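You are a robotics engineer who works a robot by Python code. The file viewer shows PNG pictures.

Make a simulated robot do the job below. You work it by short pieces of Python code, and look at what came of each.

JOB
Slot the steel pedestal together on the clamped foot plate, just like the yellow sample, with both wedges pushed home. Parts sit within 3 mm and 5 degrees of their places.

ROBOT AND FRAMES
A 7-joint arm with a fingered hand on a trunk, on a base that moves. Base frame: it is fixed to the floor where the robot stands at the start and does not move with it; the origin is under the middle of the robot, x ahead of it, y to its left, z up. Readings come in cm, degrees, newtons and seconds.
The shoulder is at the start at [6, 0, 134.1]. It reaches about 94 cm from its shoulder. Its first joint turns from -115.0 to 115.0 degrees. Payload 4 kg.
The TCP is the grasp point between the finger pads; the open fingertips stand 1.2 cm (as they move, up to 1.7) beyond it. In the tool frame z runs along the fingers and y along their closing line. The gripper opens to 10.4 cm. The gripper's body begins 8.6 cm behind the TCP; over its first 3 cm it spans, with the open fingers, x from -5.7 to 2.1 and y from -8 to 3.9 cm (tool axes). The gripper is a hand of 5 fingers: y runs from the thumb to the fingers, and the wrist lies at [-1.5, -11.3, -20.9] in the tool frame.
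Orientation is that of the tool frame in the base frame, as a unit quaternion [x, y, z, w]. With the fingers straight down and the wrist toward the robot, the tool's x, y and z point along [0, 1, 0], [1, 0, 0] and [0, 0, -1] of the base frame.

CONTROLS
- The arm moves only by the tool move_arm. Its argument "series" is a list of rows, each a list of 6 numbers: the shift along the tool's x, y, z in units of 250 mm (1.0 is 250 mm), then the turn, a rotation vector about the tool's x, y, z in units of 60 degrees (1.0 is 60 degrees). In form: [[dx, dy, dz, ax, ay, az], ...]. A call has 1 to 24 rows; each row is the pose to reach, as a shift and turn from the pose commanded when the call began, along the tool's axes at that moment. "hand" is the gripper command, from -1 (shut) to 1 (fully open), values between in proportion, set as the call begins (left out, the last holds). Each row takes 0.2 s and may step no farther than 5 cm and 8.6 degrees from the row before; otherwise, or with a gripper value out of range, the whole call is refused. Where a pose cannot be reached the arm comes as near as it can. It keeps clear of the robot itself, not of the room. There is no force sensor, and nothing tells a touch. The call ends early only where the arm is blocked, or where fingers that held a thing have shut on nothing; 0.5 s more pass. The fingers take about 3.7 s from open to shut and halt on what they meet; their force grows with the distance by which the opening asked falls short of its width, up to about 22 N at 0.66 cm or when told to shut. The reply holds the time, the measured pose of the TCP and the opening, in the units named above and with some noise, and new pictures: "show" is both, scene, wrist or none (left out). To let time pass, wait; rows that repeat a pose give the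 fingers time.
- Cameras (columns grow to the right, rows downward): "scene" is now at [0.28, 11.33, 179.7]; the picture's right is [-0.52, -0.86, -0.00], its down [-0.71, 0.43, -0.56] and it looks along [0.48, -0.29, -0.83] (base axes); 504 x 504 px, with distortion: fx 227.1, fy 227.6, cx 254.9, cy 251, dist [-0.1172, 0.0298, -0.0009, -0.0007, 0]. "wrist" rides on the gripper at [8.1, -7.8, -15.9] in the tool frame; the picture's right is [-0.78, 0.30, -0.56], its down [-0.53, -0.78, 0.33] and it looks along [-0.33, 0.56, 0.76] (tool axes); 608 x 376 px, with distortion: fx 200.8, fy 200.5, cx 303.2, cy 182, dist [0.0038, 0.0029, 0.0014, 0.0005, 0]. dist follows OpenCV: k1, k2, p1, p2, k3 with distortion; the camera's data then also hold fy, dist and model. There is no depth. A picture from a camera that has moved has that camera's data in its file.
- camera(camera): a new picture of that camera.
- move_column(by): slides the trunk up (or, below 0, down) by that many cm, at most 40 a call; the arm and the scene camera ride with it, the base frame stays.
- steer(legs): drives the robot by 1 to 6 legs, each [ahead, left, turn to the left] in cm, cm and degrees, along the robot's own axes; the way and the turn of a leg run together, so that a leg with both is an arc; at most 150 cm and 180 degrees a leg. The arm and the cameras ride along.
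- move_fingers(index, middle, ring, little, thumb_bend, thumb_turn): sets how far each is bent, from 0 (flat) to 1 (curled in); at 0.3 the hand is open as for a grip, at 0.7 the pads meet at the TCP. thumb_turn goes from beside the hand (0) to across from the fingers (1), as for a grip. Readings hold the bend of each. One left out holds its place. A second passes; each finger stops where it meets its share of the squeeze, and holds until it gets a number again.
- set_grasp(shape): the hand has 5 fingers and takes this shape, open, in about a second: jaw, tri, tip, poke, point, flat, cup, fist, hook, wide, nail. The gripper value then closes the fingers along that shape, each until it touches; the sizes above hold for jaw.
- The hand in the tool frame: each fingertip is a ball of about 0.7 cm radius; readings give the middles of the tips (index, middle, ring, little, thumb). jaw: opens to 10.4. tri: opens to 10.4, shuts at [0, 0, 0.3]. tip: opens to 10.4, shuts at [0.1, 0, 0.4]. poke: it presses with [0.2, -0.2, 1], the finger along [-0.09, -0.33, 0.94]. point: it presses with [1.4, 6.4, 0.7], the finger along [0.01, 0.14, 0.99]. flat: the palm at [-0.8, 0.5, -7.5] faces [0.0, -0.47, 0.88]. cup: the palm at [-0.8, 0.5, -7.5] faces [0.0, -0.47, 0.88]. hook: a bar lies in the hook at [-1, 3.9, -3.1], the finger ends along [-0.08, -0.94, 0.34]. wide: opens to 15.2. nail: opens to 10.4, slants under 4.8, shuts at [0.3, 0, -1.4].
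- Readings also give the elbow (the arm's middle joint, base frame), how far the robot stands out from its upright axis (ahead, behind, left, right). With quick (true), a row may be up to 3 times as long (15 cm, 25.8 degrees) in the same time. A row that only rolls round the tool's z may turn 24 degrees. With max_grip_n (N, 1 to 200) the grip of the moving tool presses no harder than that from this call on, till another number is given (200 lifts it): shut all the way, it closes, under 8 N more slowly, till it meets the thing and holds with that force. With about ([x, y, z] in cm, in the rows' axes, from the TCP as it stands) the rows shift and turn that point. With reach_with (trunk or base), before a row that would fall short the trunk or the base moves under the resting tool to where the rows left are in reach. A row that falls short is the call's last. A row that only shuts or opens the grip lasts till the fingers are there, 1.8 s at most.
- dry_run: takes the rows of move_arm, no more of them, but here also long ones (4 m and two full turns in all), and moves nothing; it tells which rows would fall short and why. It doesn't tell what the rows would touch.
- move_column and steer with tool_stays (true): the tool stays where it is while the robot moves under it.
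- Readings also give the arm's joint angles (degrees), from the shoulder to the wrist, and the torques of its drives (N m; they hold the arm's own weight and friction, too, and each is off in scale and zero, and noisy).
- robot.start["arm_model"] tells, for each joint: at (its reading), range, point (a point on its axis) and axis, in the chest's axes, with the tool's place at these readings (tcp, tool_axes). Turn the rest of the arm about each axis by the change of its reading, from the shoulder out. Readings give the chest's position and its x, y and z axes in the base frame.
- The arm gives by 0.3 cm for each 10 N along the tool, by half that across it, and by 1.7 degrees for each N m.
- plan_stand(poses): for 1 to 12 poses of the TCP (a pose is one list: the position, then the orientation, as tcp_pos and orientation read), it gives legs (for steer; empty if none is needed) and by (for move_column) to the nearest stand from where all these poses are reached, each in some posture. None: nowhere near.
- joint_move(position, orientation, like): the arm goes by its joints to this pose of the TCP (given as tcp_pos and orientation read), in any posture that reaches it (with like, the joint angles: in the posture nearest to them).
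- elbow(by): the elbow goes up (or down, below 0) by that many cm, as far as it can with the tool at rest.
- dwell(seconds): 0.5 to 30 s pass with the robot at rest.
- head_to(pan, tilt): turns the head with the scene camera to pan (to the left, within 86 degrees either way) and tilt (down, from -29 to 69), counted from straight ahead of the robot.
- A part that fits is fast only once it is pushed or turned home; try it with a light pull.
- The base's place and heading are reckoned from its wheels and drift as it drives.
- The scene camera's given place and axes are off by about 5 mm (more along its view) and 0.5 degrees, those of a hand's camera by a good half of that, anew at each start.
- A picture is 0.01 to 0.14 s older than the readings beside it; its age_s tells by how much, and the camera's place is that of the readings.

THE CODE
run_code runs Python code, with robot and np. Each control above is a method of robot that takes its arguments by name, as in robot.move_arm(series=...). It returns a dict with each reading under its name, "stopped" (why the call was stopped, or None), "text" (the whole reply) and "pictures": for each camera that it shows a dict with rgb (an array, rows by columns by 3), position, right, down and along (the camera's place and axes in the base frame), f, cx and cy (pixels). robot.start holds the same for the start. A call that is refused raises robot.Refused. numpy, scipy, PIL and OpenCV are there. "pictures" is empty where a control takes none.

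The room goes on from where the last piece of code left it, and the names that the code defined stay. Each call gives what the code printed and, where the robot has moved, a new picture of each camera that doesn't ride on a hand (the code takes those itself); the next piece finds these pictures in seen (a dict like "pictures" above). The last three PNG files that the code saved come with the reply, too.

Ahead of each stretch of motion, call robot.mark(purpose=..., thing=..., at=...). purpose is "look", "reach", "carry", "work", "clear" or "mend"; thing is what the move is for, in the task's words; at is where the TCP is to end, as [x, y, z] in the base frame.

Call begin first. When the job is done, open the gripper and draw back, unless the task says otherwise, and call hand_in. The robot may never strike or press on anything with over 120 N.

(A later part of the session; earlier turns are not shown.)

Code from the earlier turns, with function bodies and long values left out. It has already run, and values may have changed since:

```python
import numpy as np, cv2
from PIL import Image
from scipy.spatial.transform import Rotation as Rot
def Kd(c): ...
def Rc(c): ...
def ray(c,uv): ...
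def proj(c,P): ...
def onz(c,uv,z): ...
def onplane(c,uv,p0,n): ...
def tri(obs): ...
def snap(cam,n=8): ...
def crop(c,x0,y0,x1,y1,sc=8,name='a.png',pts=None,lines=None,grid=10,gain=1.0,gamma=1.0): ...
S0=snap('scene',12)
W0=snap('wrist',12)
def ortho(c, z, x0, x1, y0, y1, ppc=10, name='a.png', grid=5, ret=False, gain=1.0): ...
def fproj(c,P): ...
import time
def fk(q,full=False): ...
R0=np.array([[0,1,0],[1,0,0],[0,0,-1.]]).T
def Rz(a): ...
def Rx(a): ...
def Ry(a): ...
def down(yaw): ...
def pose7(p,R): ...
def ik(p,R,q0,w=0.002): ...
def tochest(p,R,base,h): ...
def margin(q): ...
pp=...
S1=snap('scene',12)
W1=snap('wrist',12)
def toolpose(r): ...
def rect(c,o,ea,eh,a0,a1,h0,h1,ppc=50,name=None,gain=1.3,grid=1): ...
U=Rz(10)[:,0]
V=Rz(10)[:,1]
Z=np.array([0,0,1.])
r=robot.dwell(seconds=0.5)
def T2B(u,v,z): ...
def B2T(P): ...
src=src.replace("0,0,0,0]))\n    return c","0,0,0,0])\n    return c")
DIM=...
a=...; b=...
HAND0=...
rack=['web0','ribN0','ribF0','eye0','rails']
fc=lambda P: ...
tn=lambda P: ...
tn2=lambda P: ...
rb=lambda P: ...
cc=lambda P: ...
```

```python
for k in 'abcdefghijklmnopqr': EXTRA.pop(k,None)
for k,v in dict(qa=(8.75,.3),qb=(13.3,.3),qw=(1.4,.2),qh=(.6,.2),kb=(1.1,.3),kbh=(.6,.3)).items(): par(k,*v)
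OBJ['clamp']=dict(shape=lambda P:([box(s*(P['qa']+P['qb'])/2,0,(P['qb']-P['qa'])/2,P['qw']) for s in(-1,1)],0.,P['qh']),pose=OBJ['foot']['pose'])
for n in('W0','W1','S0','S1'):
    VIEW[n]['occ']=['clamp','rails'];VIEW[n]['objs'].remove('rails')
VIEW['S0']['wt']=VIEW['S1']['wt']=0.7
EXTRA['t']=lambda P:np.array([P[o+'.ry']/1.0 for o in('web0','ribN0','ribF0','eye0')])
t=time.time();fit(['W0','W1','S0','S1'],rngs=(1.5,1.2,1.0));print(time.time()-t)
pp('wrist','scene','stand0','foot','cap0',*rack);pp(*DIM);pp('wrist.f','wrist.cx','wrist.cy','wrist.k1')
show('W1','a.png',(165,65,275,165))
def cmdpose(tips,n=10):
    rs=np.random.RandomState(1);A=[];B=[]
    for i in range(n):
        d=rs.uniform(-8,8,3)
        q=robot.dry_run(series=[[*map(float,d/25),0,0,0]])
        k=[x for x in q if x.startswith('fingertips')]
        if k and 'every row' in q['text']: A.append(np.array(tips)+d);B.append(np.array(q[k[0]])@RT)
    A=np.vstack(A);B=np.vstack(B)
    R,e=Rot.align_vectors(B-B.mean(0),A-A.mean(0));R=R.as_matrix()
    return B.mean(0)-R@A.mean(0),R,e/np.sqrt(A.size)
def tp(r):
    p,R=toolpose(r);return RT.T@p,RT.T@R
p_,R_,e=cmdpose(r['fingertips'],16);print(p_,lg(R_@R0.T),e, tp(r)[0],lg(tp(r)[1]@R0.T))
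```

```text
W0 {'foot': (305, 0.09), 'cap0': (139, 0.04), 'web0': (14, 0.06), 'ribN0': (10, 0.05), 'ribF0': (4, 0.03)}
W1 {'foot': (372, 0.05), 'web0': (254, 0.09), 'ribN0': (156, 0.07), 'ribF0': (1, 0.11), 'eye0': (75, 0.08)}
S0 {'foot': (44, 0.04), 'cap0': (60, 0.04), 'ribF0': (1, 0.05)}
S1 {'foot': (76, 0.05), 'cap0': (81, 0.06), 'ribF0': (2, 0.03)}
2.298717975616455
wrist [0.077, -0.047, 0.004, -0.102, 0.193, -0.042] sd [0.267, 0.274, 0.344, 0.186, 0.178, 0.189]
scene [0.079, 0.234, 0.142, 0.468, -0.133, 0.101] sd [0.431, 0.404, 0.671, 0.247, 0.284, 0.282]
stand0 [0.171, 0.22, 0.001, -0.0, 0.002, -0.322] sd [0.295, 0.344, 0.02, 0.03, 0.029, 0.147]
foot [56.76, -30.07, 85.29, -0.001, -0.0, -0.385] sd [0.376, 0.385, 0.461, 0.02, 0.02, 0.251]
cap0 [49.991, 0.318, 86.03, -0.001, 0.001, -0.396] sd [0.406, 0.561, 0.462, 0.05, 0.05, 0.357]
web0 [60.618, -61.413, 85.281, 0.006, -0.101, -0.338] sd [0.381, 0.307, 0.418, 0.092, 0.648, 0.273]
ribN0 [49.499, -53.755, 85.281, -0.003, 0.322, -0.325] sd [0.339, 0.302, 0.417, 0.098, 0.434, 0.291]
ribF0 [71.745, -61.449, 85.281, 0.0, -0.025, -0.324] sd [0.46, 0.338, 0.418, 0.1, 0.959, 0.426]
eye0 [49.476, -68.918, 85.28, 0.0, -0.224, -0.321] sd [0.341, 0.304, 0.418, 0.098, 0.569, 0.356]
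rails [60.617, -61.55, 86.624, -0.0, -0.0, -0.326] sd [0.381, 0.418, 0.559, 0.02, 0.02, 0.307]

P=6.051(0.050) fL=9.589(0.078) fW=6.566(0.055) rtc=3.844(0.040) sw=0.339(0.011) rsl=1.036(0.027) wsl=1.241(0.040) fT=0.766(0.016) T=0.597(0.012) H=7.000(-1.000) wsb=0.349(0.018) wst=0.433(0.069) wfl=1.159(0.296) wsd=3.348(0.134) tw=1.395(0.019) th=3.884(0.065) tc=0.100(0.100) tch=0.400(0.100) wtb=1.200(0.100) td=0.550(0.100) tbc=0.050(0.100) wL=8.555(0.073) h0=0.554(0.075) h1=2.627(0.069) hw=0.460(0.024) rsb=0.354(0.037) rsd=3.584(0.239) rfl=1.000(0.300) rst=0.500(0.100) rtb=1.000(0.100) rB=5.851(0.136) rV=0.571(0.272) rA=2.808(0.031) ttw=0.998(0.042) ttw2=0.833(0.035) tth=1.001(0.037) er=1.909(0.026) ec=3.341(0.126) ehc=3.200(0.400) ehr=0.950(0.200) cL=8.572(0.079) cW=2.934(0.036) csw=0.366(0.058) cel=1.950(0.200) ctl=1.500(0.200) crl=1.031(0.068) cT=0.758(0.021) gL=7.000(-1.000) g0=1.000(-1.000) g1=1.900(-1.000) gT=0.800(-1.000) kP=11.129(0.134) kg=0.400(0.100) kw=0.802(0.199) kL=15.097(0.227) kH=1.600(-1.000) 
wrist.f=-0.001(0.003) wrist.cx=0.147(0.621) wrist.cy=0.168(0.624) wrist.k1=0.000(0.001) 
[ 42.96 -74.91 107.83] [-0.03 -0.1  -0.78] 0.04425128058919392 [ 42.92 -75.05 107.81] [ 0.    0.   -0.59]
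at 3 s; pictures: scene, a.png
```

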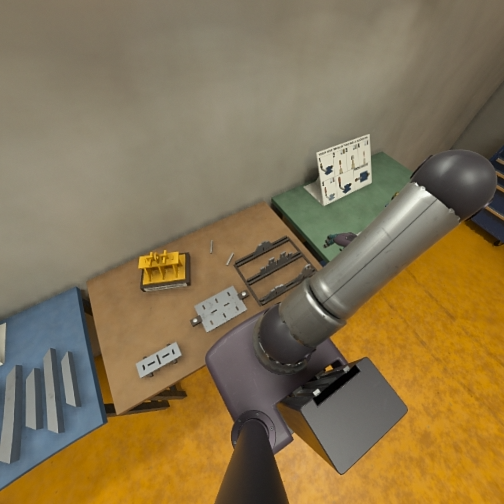

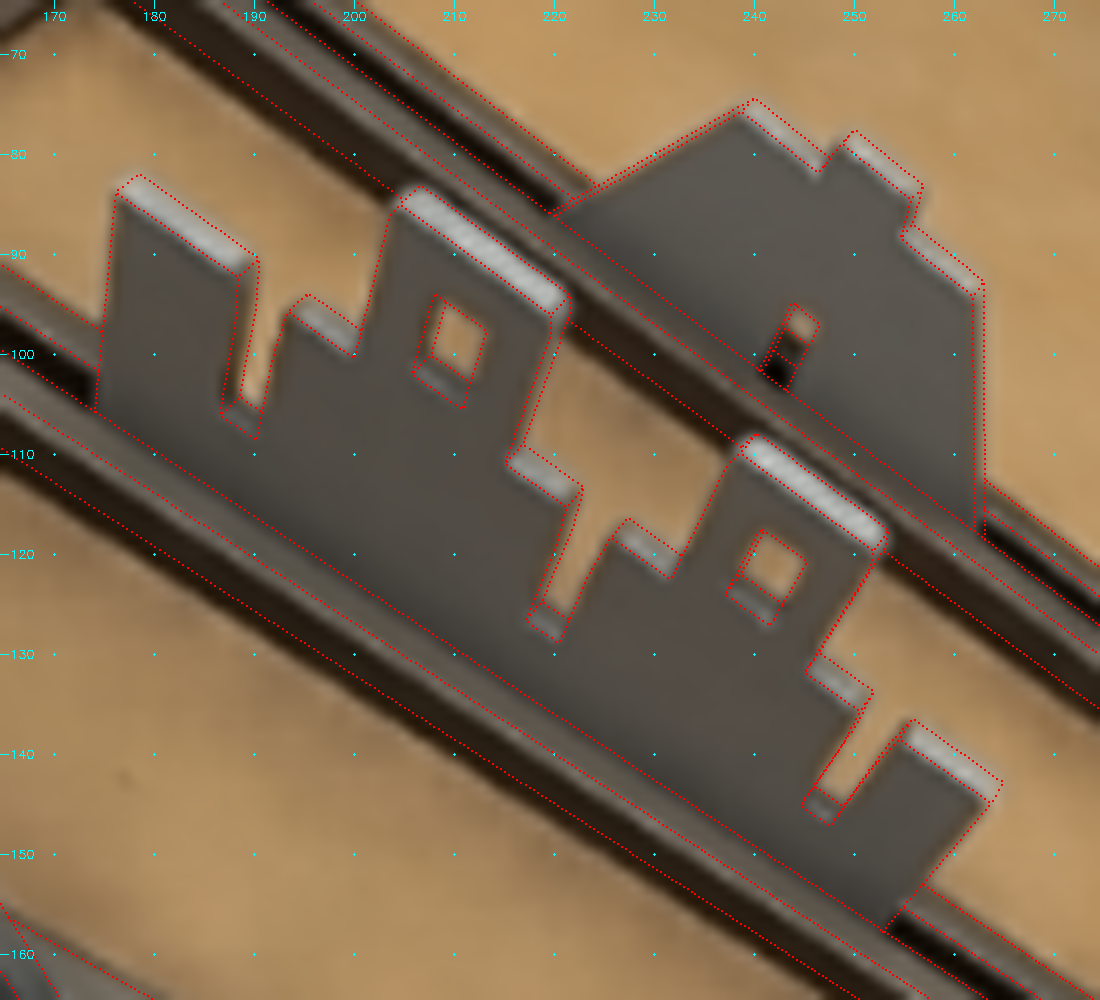

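```python
CP=[np.array([42.96,-74.91,107.83]),Rz(-0.75)@R0]
LOG=[]
def base(p): return [round(float(x),1) for x in RT@np.array(p,float)]
def mark(purpose,thing,p): robot.mark(purpose=purpose,thing=thing,at=base(p))
def plan(wps,step=3.5,astep=7.0,blend=True,ease=True,nmin=1):
    # wps: list of (p,R) in table frame; smooth path from the commanded pose
    pts=[(CP[0],CP[1])]+[(np.array(p,float),R) for p,R in wps]
    D=[]
    for (p0,Ra),(p1,Rb) in zip(pts[:-1],pts[1:]):
        D.append(max(np.linalg.norm(p1-p0)/step,np.linalg.norm(lg(Rb@Ra.T))/astep,1e-6))
    S=np.r_[0,np.cumsum(D)]
    def at_(s):
        s=np.clip(s,0,S[-1]);i=min(np.searchsorted(S,s,side='right')-1,len(D)-1);f=(s-S[i])/D[i]
        return pts[i][0]+(pts[i+1][0]-pts[i][0])*f, rv(lg(pts[i+1][1]@pts[i][1].T)*f)@pts[i][1]
    n=max(int(np.ceil(S[-1]-1e-6)),nmin)
    if ease and S[-1]>1.5:
        n=max(int(np.ceil(S[-1]+1.6)),4);w=np.ones(n);w[0]=w[-1]=.4;w[1]=w[-2]=.8
    else: w=np.ones(n)
    ss=np.cumsum(w)/w.sum()*S[-1];out=[]
    for s in ss:
        p,R=at_(s)
        if blend and len(wps)>1:
            h=min(.8,s,S[-1]-s);p=np.mean([at_(s+k)[0] for k in np.linspace(-h,h,9)],0)
        out.append((p,R))
    return out
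def rows(path): return [[*map(float,CP[1].T@(p-CP[0])/25),*map(float,lg(CP[1].T@R)/60)] for p,R in path]
def run(path,quiet=False,**kw):
    global r
    assert len(path)<=24,len(path)
    r=robot.move_arm(series=rows(path),**kw)
    CP[0],CP[1]=np.array(path[-1][0]),np.array(path[-1][1])
    LOG.append((CP[0].copy(),CP[1].copy(),r))
    if not quiet: rep()
    if r['stopped']: print('STOPPED',r['text']); raise RuntimeError('stopped')
    return r
def rep():
    p,R=tp(r)
    print('t',r['time_s'],'cmd',CP[0],lg(CP[1]@R0.T),'| read-cmd',p-CP[0],lg(R@CP[1].T),'| w',r['gripper_width'],'\n   q',r['joint angles'],'tq',r['joint torques'],'trunk',r['trunk travel left (down, up)'])
    extra=[l for l in r['text'].split('\n') if l.split(':')[0] not in robot.start]
    if extra: print(extra)
def dry(path): 
    t=robot.dry_run(series=rows(path))['text'].split('\nfingertips')[0];print(t);return t.startswith('every row')
def hw(w): return float(np.clip(2*w/10.4-1,-1,1))
def look(name,objs,masks=None,occ=('clamp','rails'),n=10):
    c=snap('wrist',n);c['r']=r;c['cp']=(CP[0].copy(),CP[1].copy())
    addview(name,c,'wrist',objs,None,masks,occ)
    v=VIEW[name];print(name,'cam in cmd tool',CP[1].T@(v['p']-CP[0]),lg((v['R']@CP[1])@RCT.T))
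    return c
RCT=Rc(dict(right=[-0.7758, 0.2955, -0.5574],down=[-0.5343, -0.7776, 0.3313],along=[-0.3356, 0.5549, 0.7612]));PCT=np.array([8.1,-7.8,-15.9])
tgt=np.array([60.6,-61.4,99.0])
path=plan([(tgt+[-4,-3,3],down(-.35)),(tgt,down(-.35))])
if dry(path):
    mark('reach','steel web plate in the rack',[60.6,-61.4,91.3])
    run(path,hand=hw(3.6));print(r['fingertips'],r['bend'])
    W2=look('W2',['foot']+rack[:4],[HAND0])
    show('W2','a.png',(0,0,608,376))
    crop(W2,230,140,380,280,7,'b.png',gain=1.4)
```

```text
every row is in reach
t 6.5 cmd [ 60.6 -61.4  99. ] [ 0.    0.   -0.35] | read-cmd [-0.09  0.05 -0.05] [0.18 0.15 0.17] | w 3.49 
   q [65.6, 56.9, 18.4, 115.9, -53.3, -19.5, -4.0] tq [-2.62, -18.81, 3.26, -1.11, -0.32, -0.95, -0.04] trunk [-92.1, 6.9]
["joints allow a turn about the tool's z of: [360.0, 0.0]"]
[[0.57, 2.48, 0.43], [-1.07, 2.49, 0.44], [-2.78, 2.64, -0.04], [-4.34, 2.86, -1.17], [-0.04, -2.57, 0.3]] [0.56, 0.57, 0.56, 0.56, 0.56, 1.0]
W2 cam in cmd tool [  8.13  -7.97 -15.75] [0.07 0.26 0.22]
at 7 s; pictures: scene, a.png, b.png
```

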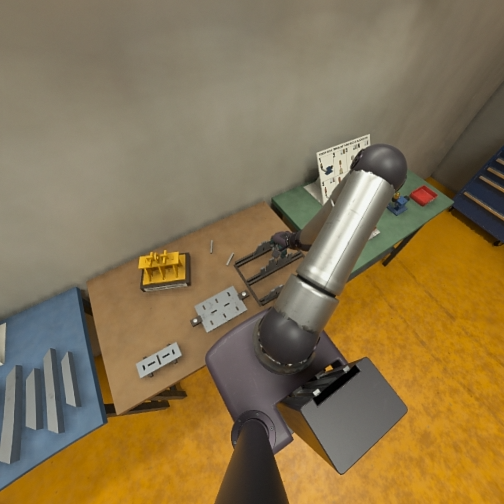

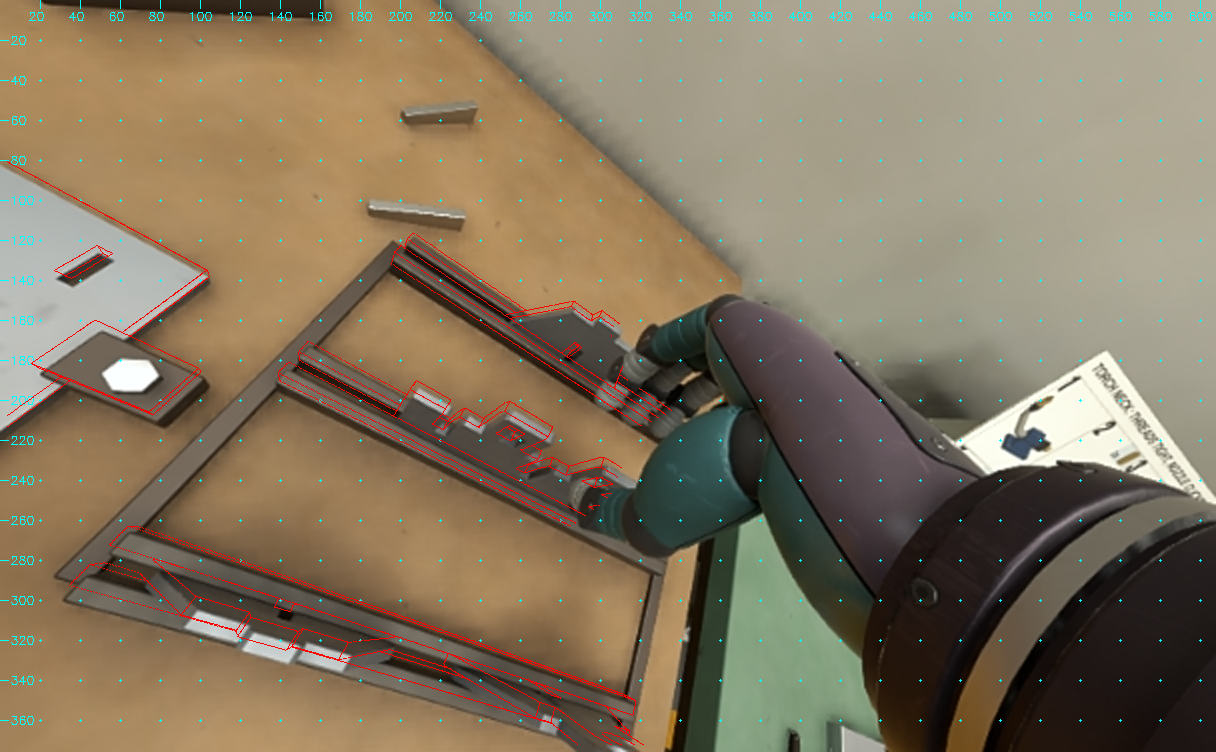

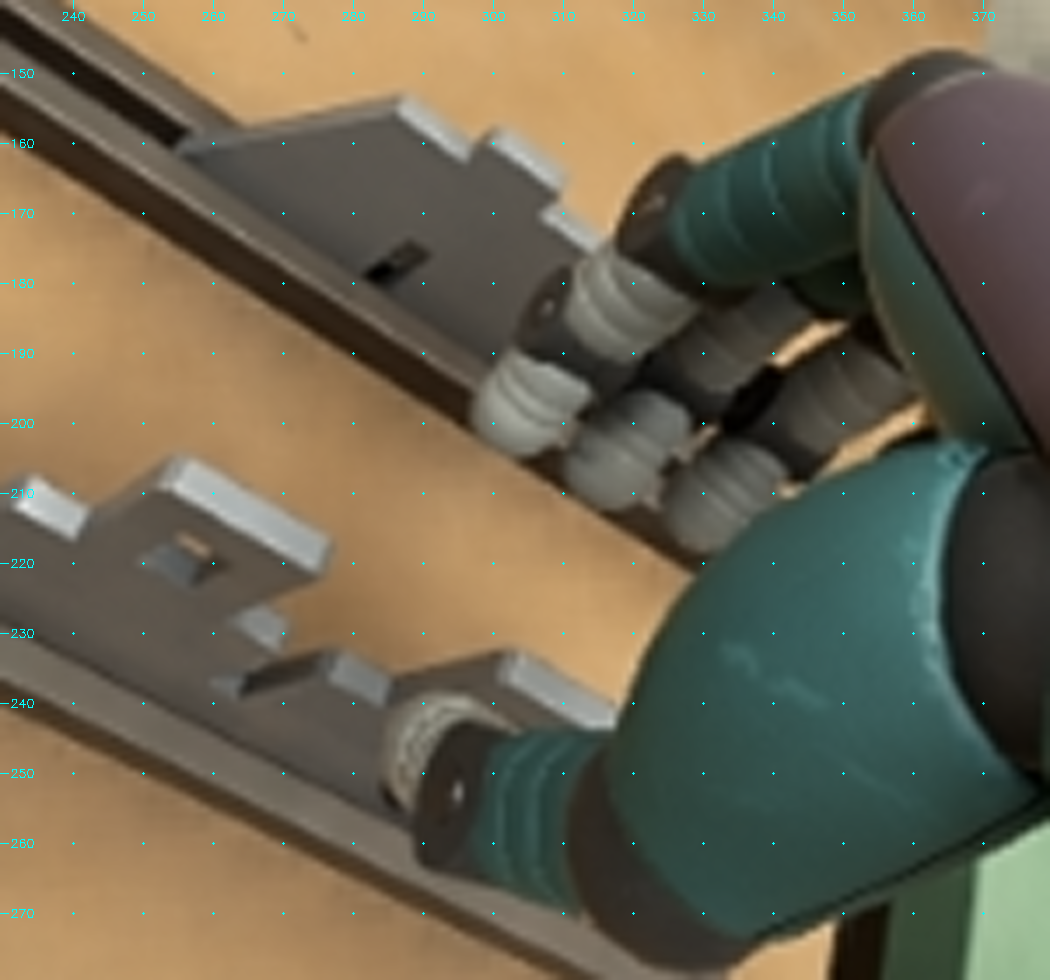

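```python
def toolest(c,usecmd=True):
    pr,Rr=tp(c['r'])
    Rcam=Rc(c)@RT;Rt=Rcam.T@RCT
    Rs=[Rr,Rt];
    if usecmd and 'cp' in c: Rs.append(c['cp'][1])
    R=Rot.from_matrix(np.array(Rs)).mean().as_matrix()
    ps=[pr,RT.T@c['position']-R@PCT]
    if usecmd and 'cp' in c: ps.append(c['cp'][0])
    return np.mean(ps,0),R
def renom(n,usecmd=True):
    v=VIEW[n];p,R=toolest(v['c'],usecmd);v['tool']=(p,R);v['p']=p+R@PCT;v['R']=RCT@R.T
for n in('W0','W1','W2'): renom(n)
def toolof(P,n):
    v=VIEW[n];e=get6(P,n);R=rv(e[3:])@v['tool'][1];return v['p']+e[:3]-R@PCT,R
def look(name,objs,masks=None,occ=('clamp','rails'),n=10,usecmd=True):
    c=snap('wrist',n);c['r']=r;c['cp']=(CP[0].copy(),CP[1].copy())
    addview(name,c,'wrist',objs,None,masks,occ)
    v=VIEW[name];print(name,'cam in cmd tool',CP[1].T@(v['p']-CP[0]),lg((v['R']@CP[1])@RCT.T));renom(name,usecmd)
    return c
def tipsuv(n,P=None):
    P=P or PR;p,R=toolof(P,n);X=np.array(VIEW[n]['c']['r']['fingertips'])@R.T+p;c=camof(n,P)
    return fproj(c,X),0.7*c['f']/np.linalg.norm(X-c['position'],axis=1)
print(*tipsuv('W2'));print(*tipsuv('W1'))
def circ(uv,rad): return [np.c_[u+q*np.cos(np.linspace(0,6.29,40)),v+q*np.sin(np.linspace(0,6.29,40))] for (u,v),q in zip(uv,rad)]
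crop(W2,275,180,355,265,12,'a.png',lines=circ(*tipsuv('W2')),gain=1.4)
crop(W1,260,150,370,310,7,'b.png',lines=circ(*tipsuv('W1')),gain=1.4)
```

```text
[[301.12 196.95]
 [313.22 204.8 ]
 [328.41 210.46]
 [346.66 213.47]
 [290.13 246.21]] [6.78 6.57 6.42 6.38 7.44]
[[310.38 172.43]
 [321.01 179.71]
 [333.78 187.03]
 [355.41 189.96]
 [277.05 285.91]] [6.28 6.07 5.96 6.11 7.75]
at 7 s; pictures: a.png, b.png
```

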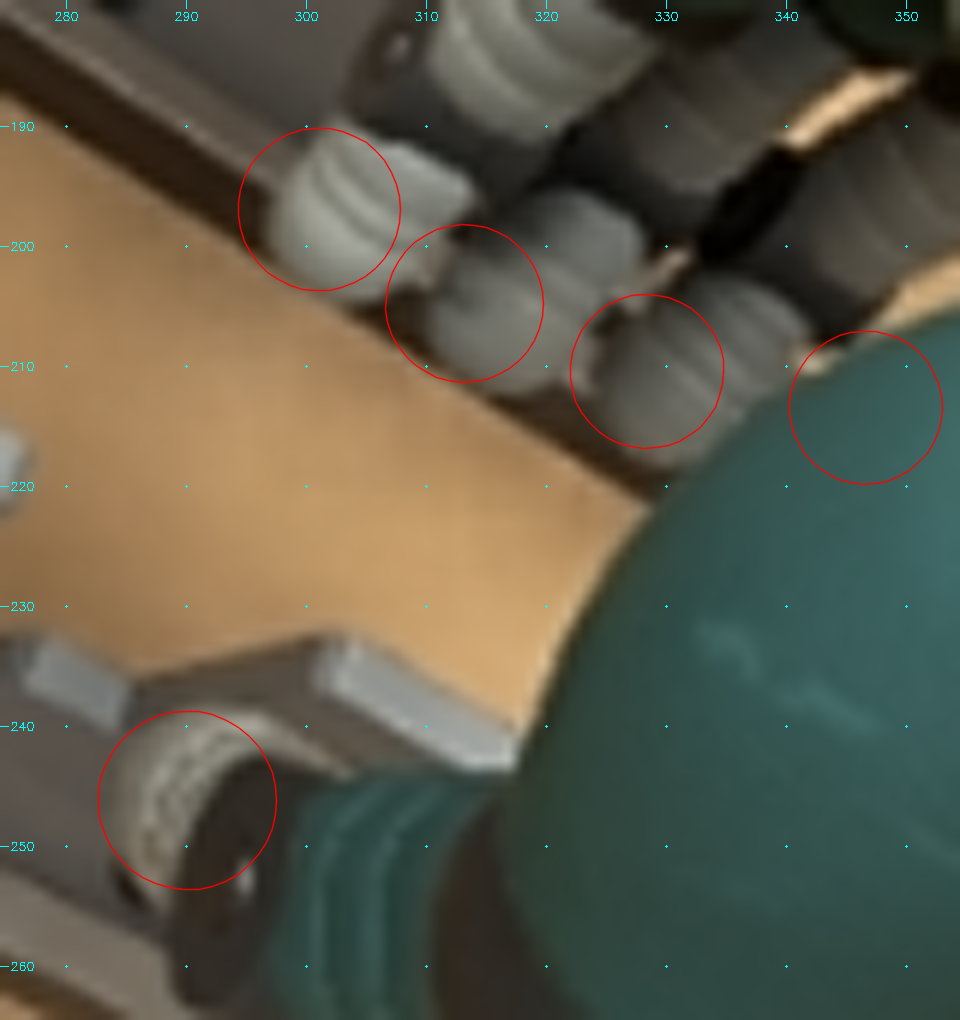

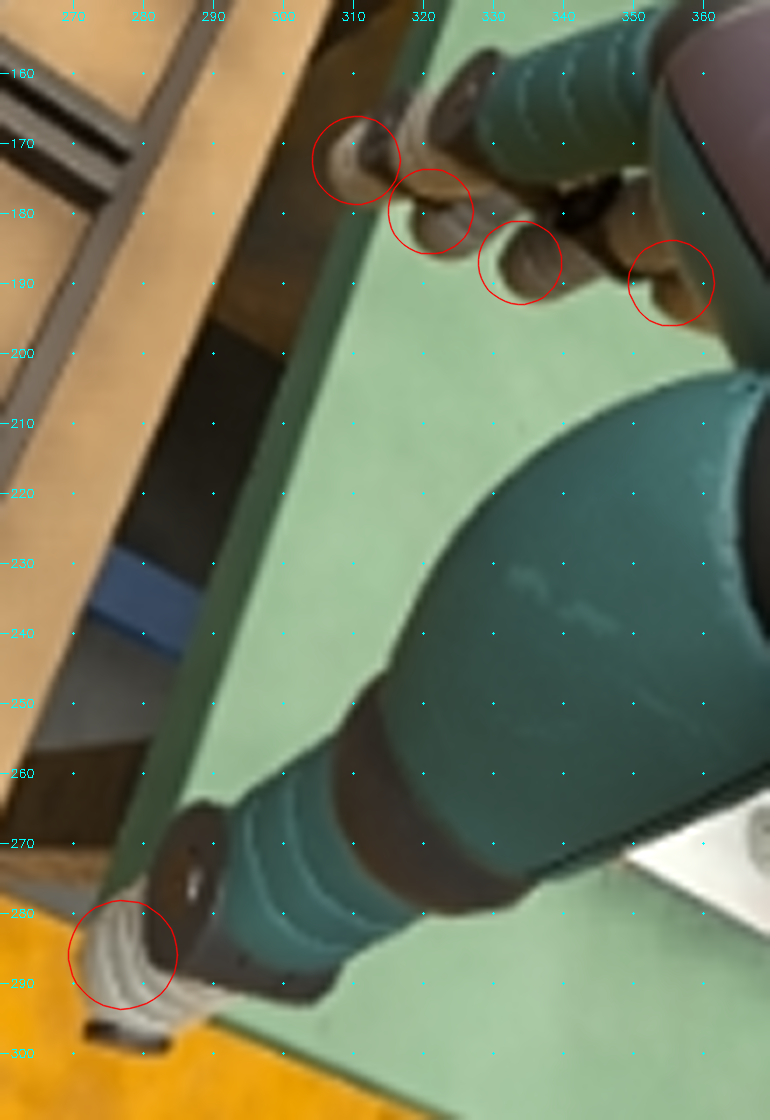

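```python
def tipcon(n,idx,uvs,sig=0.9):
    EXTRA['tip'+n]=lambda P:((tipsuv(n,P)[0][idx]-np.array(uvs))/sig).ravel()
tipcon('W2',[0,1,2,4],[(303.7,197.9),(316.7,205.7),(330.6,211.8),(292.6,247.0)])
tipcon('W1',[0,1,2,4],[(312.6,173),(323.8,180.7),(336.8,187.2),(279.7,287)],1.2)
HAND=[(294,198),(303,178),(322,158),(360,143),(385,150),(445,195),(490,230),(608,230),(608,376),(425,376),(385,290),(378,262),(330,282),(310,273),(287,265),(281,245),(292,235),(303,241),(316,241),(326,221),(309,212)]
VIEW['W2']['masks']=[HAND]
ptcon('a','W2','foot',lambda P:[fc(P)[2],(P['P'],P['rtc'],0)],[(104,137.5),(42,134.3)],1)
ptcon('b','W2','web0',lambda P:[(-P['P']/2,P['H']+P['th'],0)],[(264.5,213)],1)
ptcon('c','W2','ribN0',lambda P:rb(P)[:1],[(133.5,323.5)],1)
AV=['W0','W1','S0','S1']
solve(AV,its=4)
for k in 'abc': EXTRA.pop(k)
AV.append('W2');fit(AV,rngs=(1.5,1.2,1.0))
pp('wrist','scene','stand0','W0','W1','W2','foot','cap0',*rack);pp(*DIM);pp('wrist.f','wrist.cx','wrist.cy','wrist.k1')
show('W2','a.png');show('W2','b.png',(190,180,330,280))
print(toolof(PR,'W2')[0]-CP[0],lg(toolof(PR,'W2')[1]@CP[1].T),EXTRA['tipW2'](PR))
```

```text
W0 {'foot': (305, 0.11), 'cap0': (139, 0.04), 'web0': (16, 0.09), 'ribN0': (11, 0.07), 'ribF0': (4, 0.04)}
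W1 {'foot': (393, 0.06), 'web0': (220, 0.08), 'ribN0': (159, 0.12), 'ribF0': (5, 0.24), 'eye0': (77, 0.11)}
S0 {'foot': (44, 0.03), 'cap0': (60, 0.04), 'ribF0': (2, 0.11)}
S1 {'foot': (76, 0.04), 'cap0': (81, 0.06), 'ribF0': (3, 0.04)}
W2 {'foot': (387, 0.05), 'web0': (230, 0.07), 'ribN0': (328, 0.11), 'ribF0': (100, 0.14), 'eye0': (154, 0.1)}
wrist [-0.209, -0.057, 0.055, -0.271, 0.244, 0.01] sd [0.058, 0.082, 0.168, 0.137, 0.145, 0.14]
scene [0.156, 0.308, 0.916, 0.473, -0.199, 0.27] sd [0.42, 0.381, 0.534, 0.232, 0.26, 0.254]
stand0 [0.48, -0.471, 0.001, 0.0, 0.005, -0.323] sd [0.229, 0.241, 0.02, 0.03, 0.029, 0.13]
W0 [0.01, -0.008, 0.014, 0.002, 0.038, 0.001] sd [0.096, 0.096, 0.082, 0.087, 0.082, 0.092]
W1 [0.04, -0.025, -0.008, -0.023, -0.072, -0.018] sd [0.083, 0.081, 0.07, 0.073, 0.071, 0.07]
W2 [-0.038, 0.035, 0.003, 0.047, 0.009, 0.028] sd [0.084, 0.082, 0.073, 0.075, 0.082, 0.07]
foot [56.464, -30.509, 85.756, -0.003, -0.002, -0.27] sd [0.162, 0.181, 0.228, 0.02, 0.02, 0.173]
cap0 [49.72, -0.551, 86.463, -0.001, 0.0, -0.257] sd [0.241, 0.317, 0.258, 0.05, 0.05, 0.319]
web0 [60.292, -61.369, 85.626, -0.001, 0.11, -0.194] sd [0.148, 0.113, 0.194, 0.086, 0.302, 0.183]
ribN0 [49.425, -53.854, 85.629, 0.045, -0.493, -0.326] sd [0.125, 0.113, 0.194, 0.085, 0.209, 0.171]
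ribF0 [71.215, -61.432, 85.626, -0.008, 0.395, -0.145] sd [0.195, 0.128, 0.195, 0.099, 0.563, 0.359]
eye0 [49.346, -68.772, 85.633, 0.025, -0.458, -0.14] sd [0.124, 0.119, 0.195, 0.094, 0.222, 0.186]
rails [60.298, -61.55, 86.624, -0.0, -0.0, -0.201] sd [0.151, 0.418, 0.559, 0.02, 0.02, 0.237]

P=5.978(0.030) fL=9.456(0.048) fW=6.476(0.032) rtc=3.797(0.026) sw=0.335(0.007) rsl=1.027(0.019) wsl=1.225(0.039) fT=0.771(0.011) T=0.559(0.004) H=7.000(-1.000) wsb=0.348(0.014) wst=0.533(0.031) wfl=1.022(0.265) wsd=3.411(0.089) tw=1.373(0.012) th=3.756(0.039) tc=0.170(0.022) tch=0.399(0.099) wtb=1.200(0.100) td=0.550(0.100) tbc=0.050(0.100) wL=8.431(0.042) h0=0.530(0.069) h1=2.544(0.056) hw=0.464(0.019) rsb=0.347(0.021) rsd=3.573(0.089) rfl=1.000(0.300) rst=0.500(0.100) rtb=1.000(0.100) rB=5.856(0.132) rV=0.578(0.271) rA=2.767(0.015) ttw=1.046(0.012) ttw2=0.790(0.011) tth=0.966(0.022) er=1.859(0.020) ec=3.344(0.065) ehc=3.200(0.400) ehr=0.950(0.200) cL=8.448(0.058) cW=2.901(0.030) csw=0.360(0.061) cel=1.950(0.200) ctl=1.500(0.200) crl=1.022(0.067) cT=0.747(0.020) gL=7.000(-1.000) g0=1.000(-1.000) g1=1.900(-1.000) gT=0.800(-1.000) kP=10.915(0.068) kg=0.400(0.100) kw=0.802(0.199) kL=15.097(0.227) kH=1.600(-1.000) 
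wrist.f=0.001(0.003) wrist.cx=-0.245(0.541) wrist.cy=0.217(0.545) wrist.k1=0.000(0.001) 
[-0.13  0.09 -0.08] [0.13 0.15 0.15] [-0.03 -0.17 -1.07 -0.07  0.39 -0.52  0.45  0.29]
at 7 s; pictures: a.png, b.png
```

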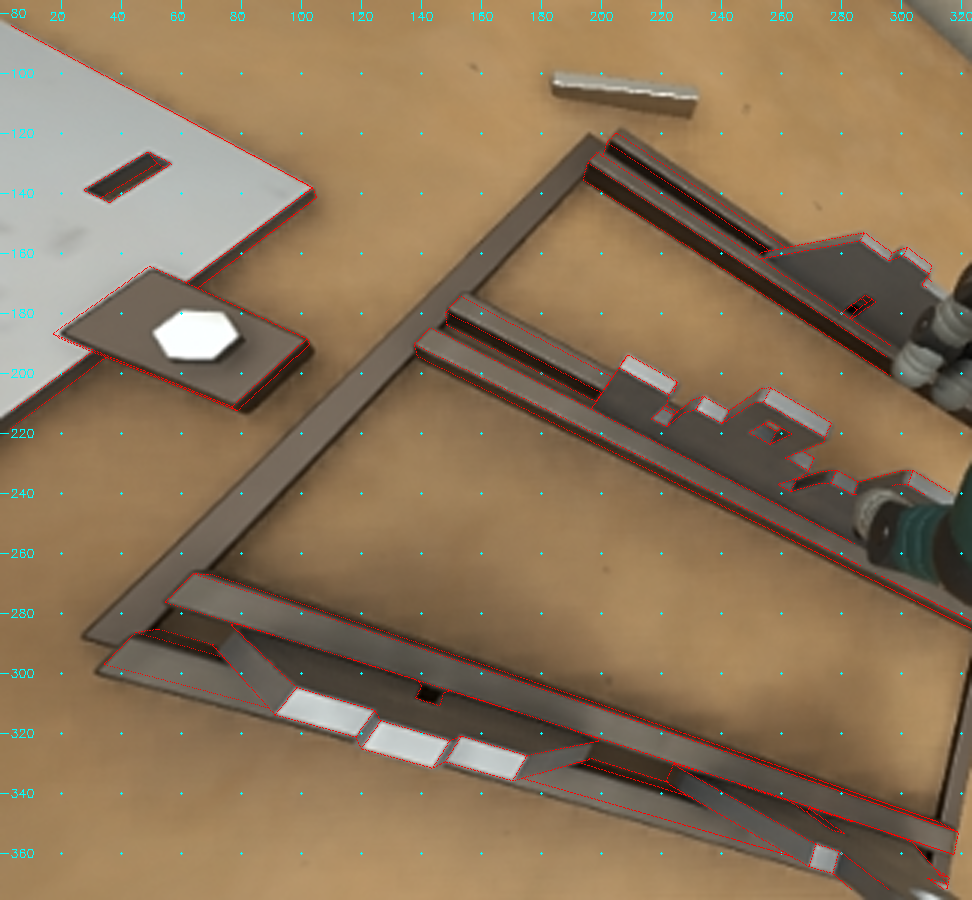

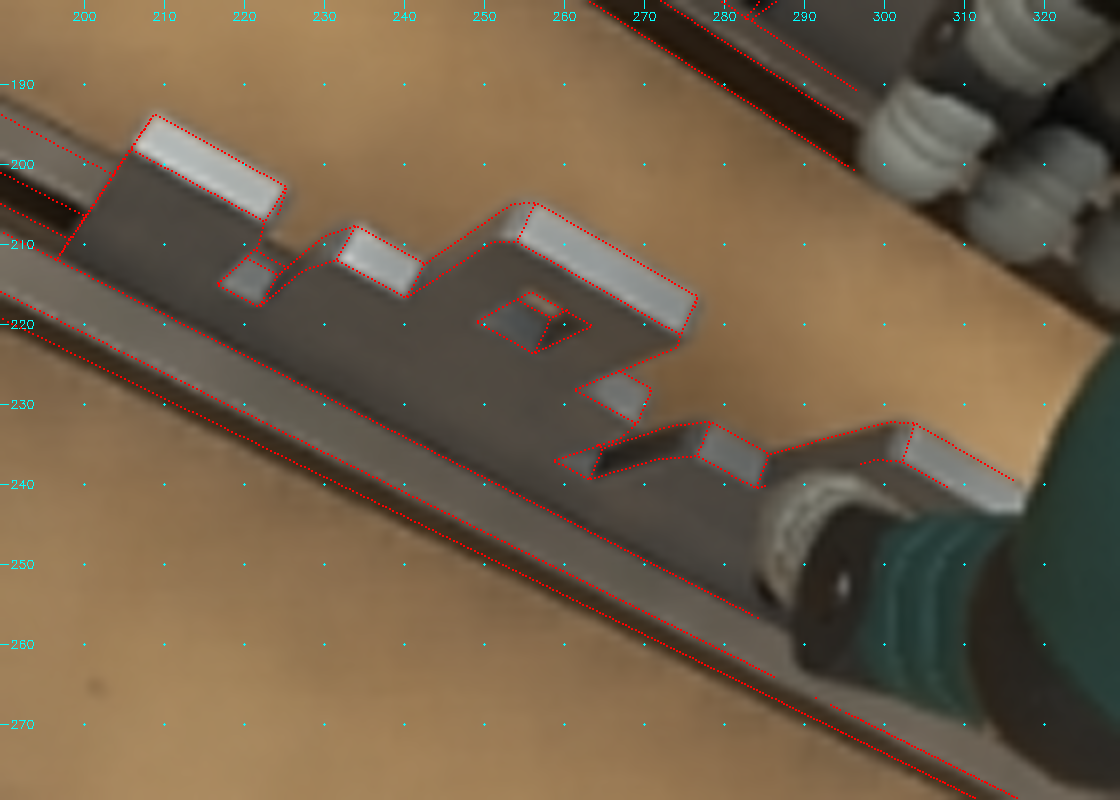

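```python
tgt=np.array([60.4,-61.45,91.7])
path=plan([(tgt,down(-.35))],step=2.0)
if dry(path):
    mark('reach','steel web plate in the rack',tgt)
    run(path,hand=hw(2.0));print(r['fingertips'],r['bend'])
    W3=look('W3',['foot']+rack[:4],[HAND])
    show('W3','a.png',(0,0,608,376))
    crop(W3,220,150,380,290,7,'b.png',gain=1.4,lines=circ(*tipsuv('W3')))
```

```text
every row is in reach
t 8.3 cmd [ 60.4  -61.45  91.7 ] [ 0.    0.   -0.35] | read-cmd [-0.1   0.02 -0.09] [0.18 0.15 0.17] | w 2.04 
   q [61.1, 68.6, 12.5, 109.4, -48.9, -26.1, -9.6] tq [-3.05, -18.93, 2.41, 0.37, -0.22, -1.01, -0.15] trunk [-92.1, 6.9]
["joints allow a turn about the tool's z of: [360.0, -10.0]"]
[[0.58, 1.66, 0.39], [-1.14, 1.68, 0.42], [-2.68, 1.76, -0.02], [-4.3, 2.01, -1.23], [0.06, -1.8, 0.29]] [0.62, 0.62, 0.62, 0.62, 0.62, 1.0]
W3 cam in cmd tool [  8.17  -7.91 -15.95] [-0.17  0.3   0.12]
at 8 s; pictures: scene, a.png, b.png
```

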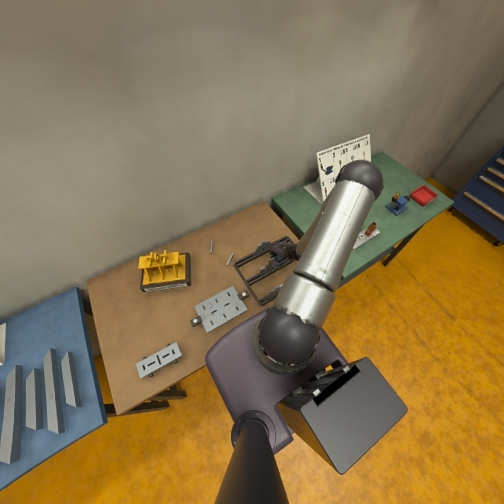

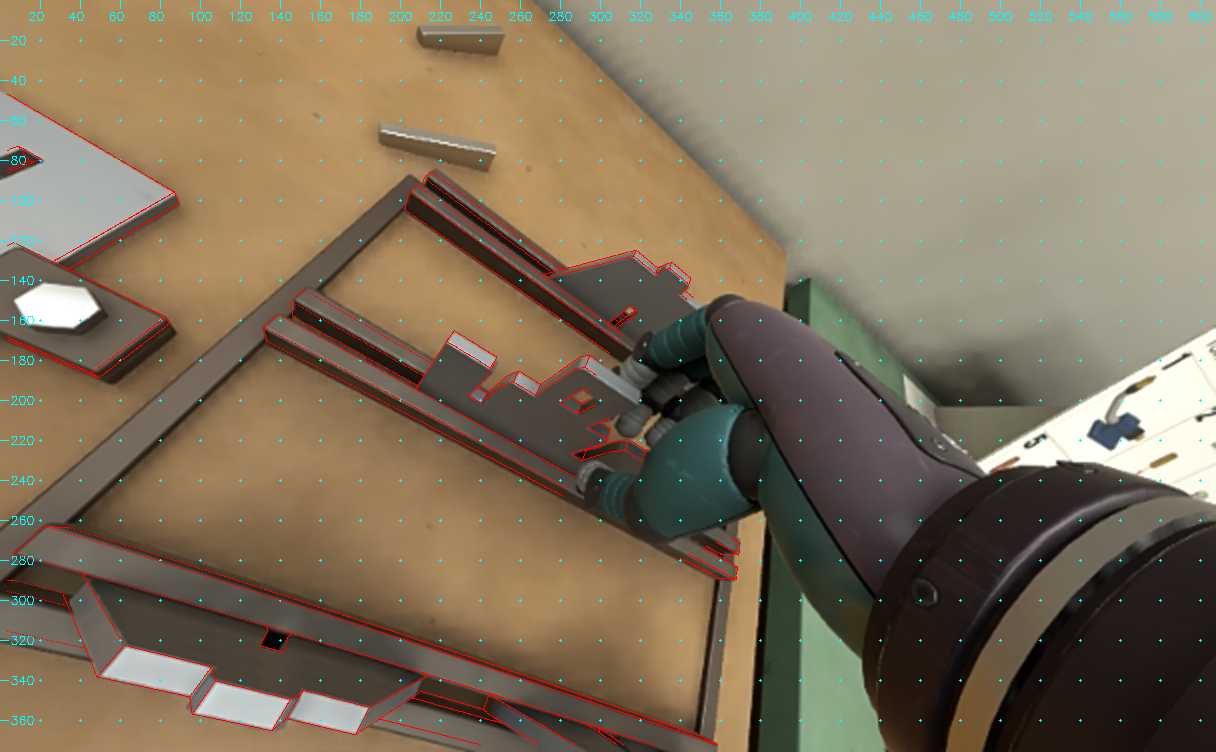

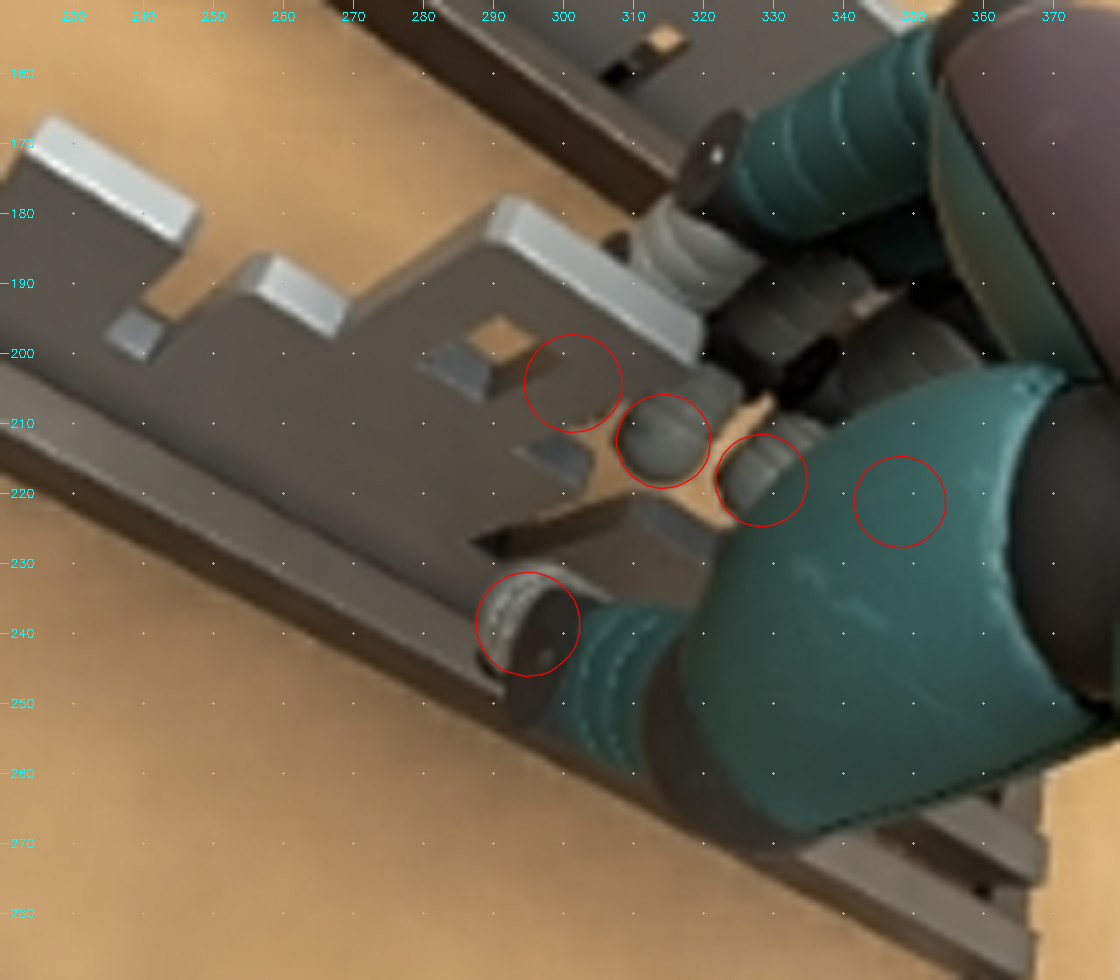

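```python
HANDW=[(304,183),(322,160),(360,143),(385,150),(445,195),(490,230),(608,230),(608,376),(425,376),(385,290),(378,262),(330,275),(310,265),(289,257),(284,238),(292,228),(306,232),(320,230),(324,221),(306,214),(322,200),(322,192)]
VIEW['W3']['masks']=[HANDW]
AV.append('W3');fit(AV,rngs=(1.5,1.2,1.0))
pp('wrist','W1','W2','W3','foot',*rack);pp(*DIM)
def intool(n,o,Rn=None):
    p,R=toolof(PR,n);Ro,t=OBJ[o]['pose'](PR);return R.T@(t-p),R.T@Ro
print(toolof(PR,'W3')[0]-CP[0],lg(toolof(PR,'W3')[1]@CP[1].T))
t_,R_=intool('W3','web0');print(t_+R_@[0,5.7,0],lg(R_@(R0.T@UPV).T))
```

```text
W0 {'foot': (308, 0.13), 'cap0': (139, 0.04), 'web0': (17, 0.07), 'ribN0': (11, 0.07), 'ribF0': (3, 0.04)}
W1 {'foot': (430, 0.06), 'web0': (222, 0.14), 'ribN0': (165, 0.16), 'ribF0': (5, 0.4), 'eye0': (73, 0.12)}
S0 {'foot': (44, 0.04), 'cap0': (60, 0.04), 'ribF0': (2, 0.07)}
S1 {'foot': (76, 0.04), 'cap0': (81, 0.06), 'ribF0': (2, 0.04)}
W2 {'foot': (384, 0.05), 'web0': (232, 0.13), 'ribN0': (301, 0.1), 'ribF0': (95, 0.17), 'eye0': (149, 0.16)}
W3 {'foot': (382, 0.05), 'web0': (356, 0.15), 'ribN0': (429, 0.15), 'ribF0': (137, 0.17), 'eye0': (101, 0.12)}
wrist [-0.176, -0.028, 0.002, -0.346, 0.236, 0.046] sd [0.053, 0.079, 0.167, 0.131, 0.133, 0.133]
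W1 [-0.004, -0.044, -0.003, -0.06, -0.094, -0.022] sd [0.079, 0.075, 0.065, 0.065, 0.067, 0.061]
W2 [-0.046, 0.035, -0.051, 0.054, -0.023, 0.021] sd [0.064, 0.064, 0.057, 0.064, 0.065, 0.058]
W3 [0.06, 0.023, 0.027, 0.041, 0.08, 0.022] sd [0.067, 0.063, 0.066, 0.058, 0.064, 0.057]
foot [56.464, -30.483, 85.644, -0.003, -0.0, -0.213] sd [0.141, 0.156, 0.196, 0.02, 0.02, 0.166]
web0 [60.371, -61.378, 85.542, 0.056, -0.329, -0.082] sd [0.121, 0.103, 0.171, 0.079, 0.254, 0.172]
ribN0 [49.452, -53.873, 85.536, 0.059, -0.709, -0.227] sd [0.107, 0.104, 0.172, 0.075, 0.19, 0.164]
ribF0 [71.28, -61.428, 85.539, -0.027, 0.142, 0.055] sd [0.162, 0.114, 0.172, 0.098, 0.488, 0.338]
eye0 [49.351, -68.828, 85.549, -0.013, -0.303, -0.236] sd [0.107, 0.112, 0.172, 0.093, 0.199, 0.174]
rails [60.349, -61.55, 86.624, -0.0, -0.0, -0.122] sd [0.125, 0.418, 0.559, 0.02, 0.02, 0.231]

P=5.987(0.026) fL=9.471(0.041) fW=6.488(0.028) rtc=3.807(0.021) sw=0.332(0.005) rsl=1.034(0.013) wsl=1.229(0.039) fT=0.787(0.008) T=0.540(0.003) H=7.000(-1.000) wsb=0.350(0.009) wst=0.522(0.018) wfl=0.829(0.219) wsd=3.430(0.049) tw=1.389(0.009) th=3.814(0.028) tc=0.158(0.016) tch=0.369(0.085) wtb=1.200(0.100) td=0.527(0.083) tbc=0.050(0.100) wL=8.460(0.037) h0=0.542(0.036) h1=2.532(0.035) hw=0.474(0.012) rsb=0.345(0.011) rsd=3.555(0.044) rfl=1.000(0.300) rst=0.500(0.100) rtb=1.000(0.100) rB=5.854(0.131) rV=0.576(0.271) rA=2.770(0.012) ttw=1.055(0.007) ttw2=0.783(0.005) tth=0.960(0.010) er=1.875(0.020) ec=3.286(0.063) ehc=3.200(0.400) ehr=0.950(0.200) cL=8.463(0.055) cW=2.907(0.029) csw=0.360(0.061) cel=1.950(0.200) ctl=1.500(0.200) crl=1.024(0.067) cT=0.749(0.020) gL=7.000(-1.000) g0=1.000(-1.000) g1=1.900(-1.000) gT=0.800(-1.000) kP=10.943(0.062) kg=0.400(0.100) kw=0.802(0.199) kL=15.097(0.227) kH=1.600(-1.000)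 
[-0.03  0.08 -0.01] [0.17 0.15 0.17]
[-0.02 -0.03  0.45] [-0.48 -0.11 -0.1 ]
at 8 s; pictures: none, as the robot has not moved
```

```python
mark('reach','steel web plate in the rack',CP[0])
run([(CP[0],CP[1])]*2,hand=-1);print(r['fingertips'],r['bend'])
W4=look('W4',['foot']+rack[1:4],[HANDW],occ=('clamp','rails','web0'))
show('W4','a.png',(180,130,380,290))
```

```text
t 10.0 cmd [ 60.4  -61.45  91.7 ] [ 0.    0.   -0.35] | read-cmd [-0.02 -0.04  0.05] [0.01 0.16 0.49] | w 0.02 
   q [61.0, 68.6, 12.5, 109.3, -49.1, -26.0, -9.7] tq [-3.14, -19.06, 3.47, 0.74, -0.34, -0.89, 0.2] trunk [-92.1, 6.9]
["joints allow a turn about the tool's z of: [360.0, -10.0]"]
[[0.94, 0.51, 0.32], [-1.0, 0.49, 0.42], [-2.76, 0.49, 0.02], [-4.26, 0.4, -1.19], [0.11, -0.88, 0.2]] [0.7, 0.7, 0.71, 0.71, 0.69, 1.0]
W4 cam in cmd tool [  8.12  -7.87 -15.86] [-0.2   0.34  0.35]
at 10 s; pictures: scene, a.png
```

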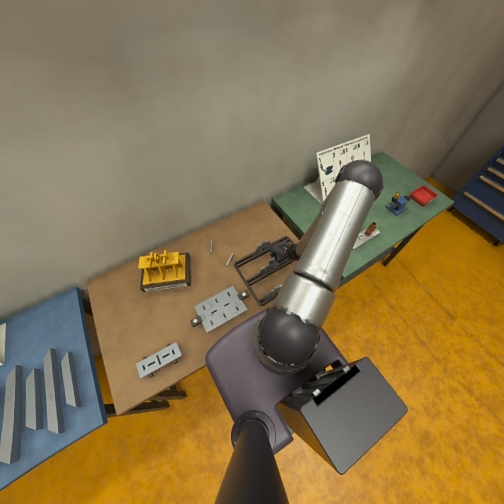

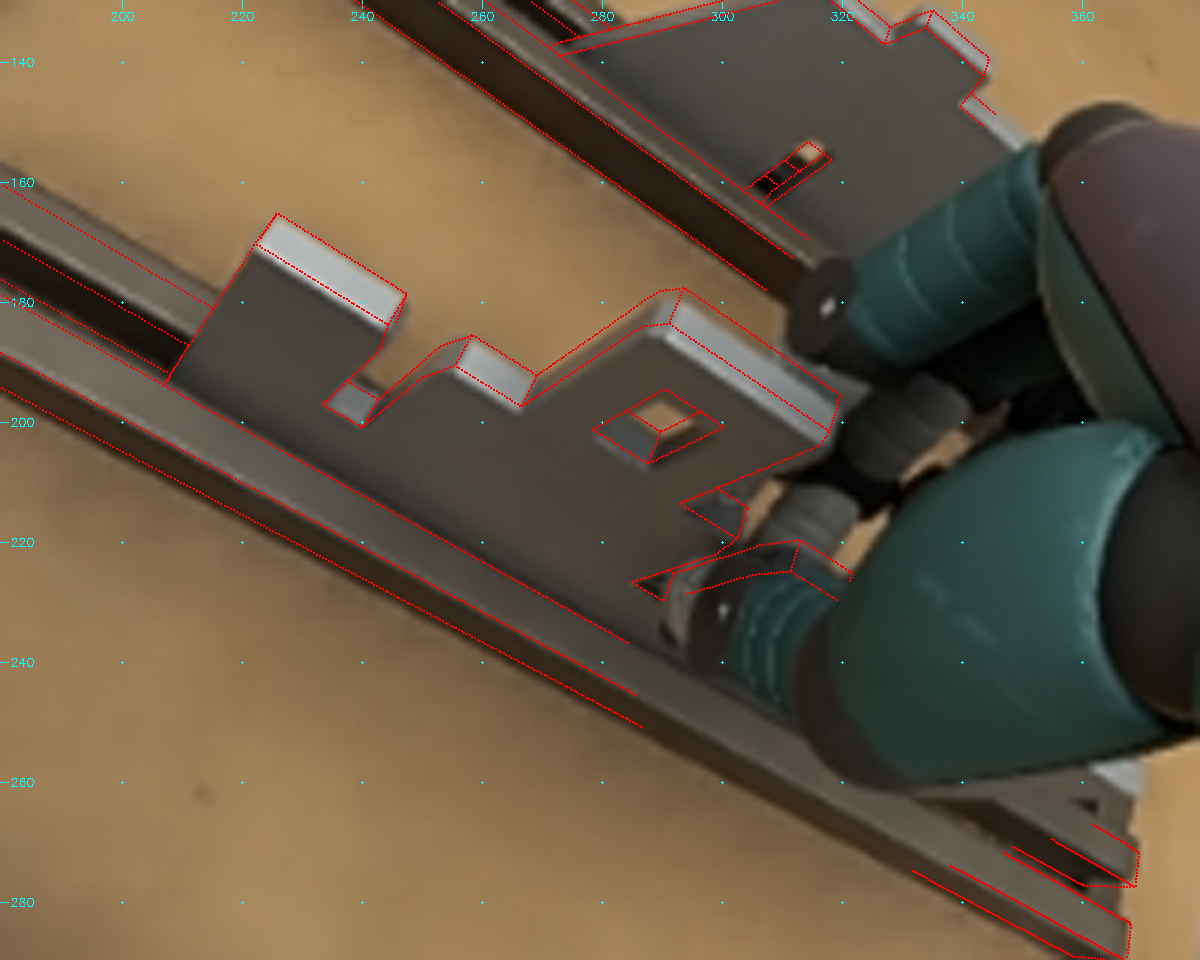

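```python
mark('carry','steel web plate to the foot plate',[56.5,-30.5,91.8])
run(plan([(CP[0]+[0,0,4.5],CP[1])],step=1.0));print(r['fingertips'],r['bend'])
HANDC=[(308,180),(318,168),(360,143),(385,150),(445,195),(490,230),(608,230),(608,376),(425,376),(385,290),(378,257),(330,265),(310,254),(292,246),(286,232),(295,221),(304,217),(310,208),(322,205),(322,192)]
W5=look('W5',['foot']+rack[1:4],[HANDC])
show('W5','a.png',(0,0,608,376))
crop(W5,180,140,400,300,6,'b.png',gain=1.4)
```

```text
t 11.9 cmd [ 60.4  -61.45  96.2 ] [ 0.    0.   -0.35] | read-cmd [-0.11  0.03 -0.05] [0.1  0.23 0.17] | w 0.02 
   q [63.5, 61.2, 15.4, 113.7, -51.7, -22.5, -6.2] tq [-2.65, -21.57, 3.33, -1.02, -0.37, -1.65, 0.0] trunk [-92.1, 6.9]
["joints allow a turn about the tool's z of: [360.0, 0.0]"]
[[0.39, 0.64, 0.44], [-1.07, 0.54, 0.4], [-2.82, 0.33, -0.11], [-4.12, 0.27, -1.41], [-0.02, -0.78, 0.29]] [0.7, 0.71, 0.71, 0.72, 0.69, 1.0]
W5 cam in cmd tool [  8.07  -7.99 -15.8 ] [-0.06  0.31  0.1 ]
at 12 s; pictures: scene, a.png, b.png
```

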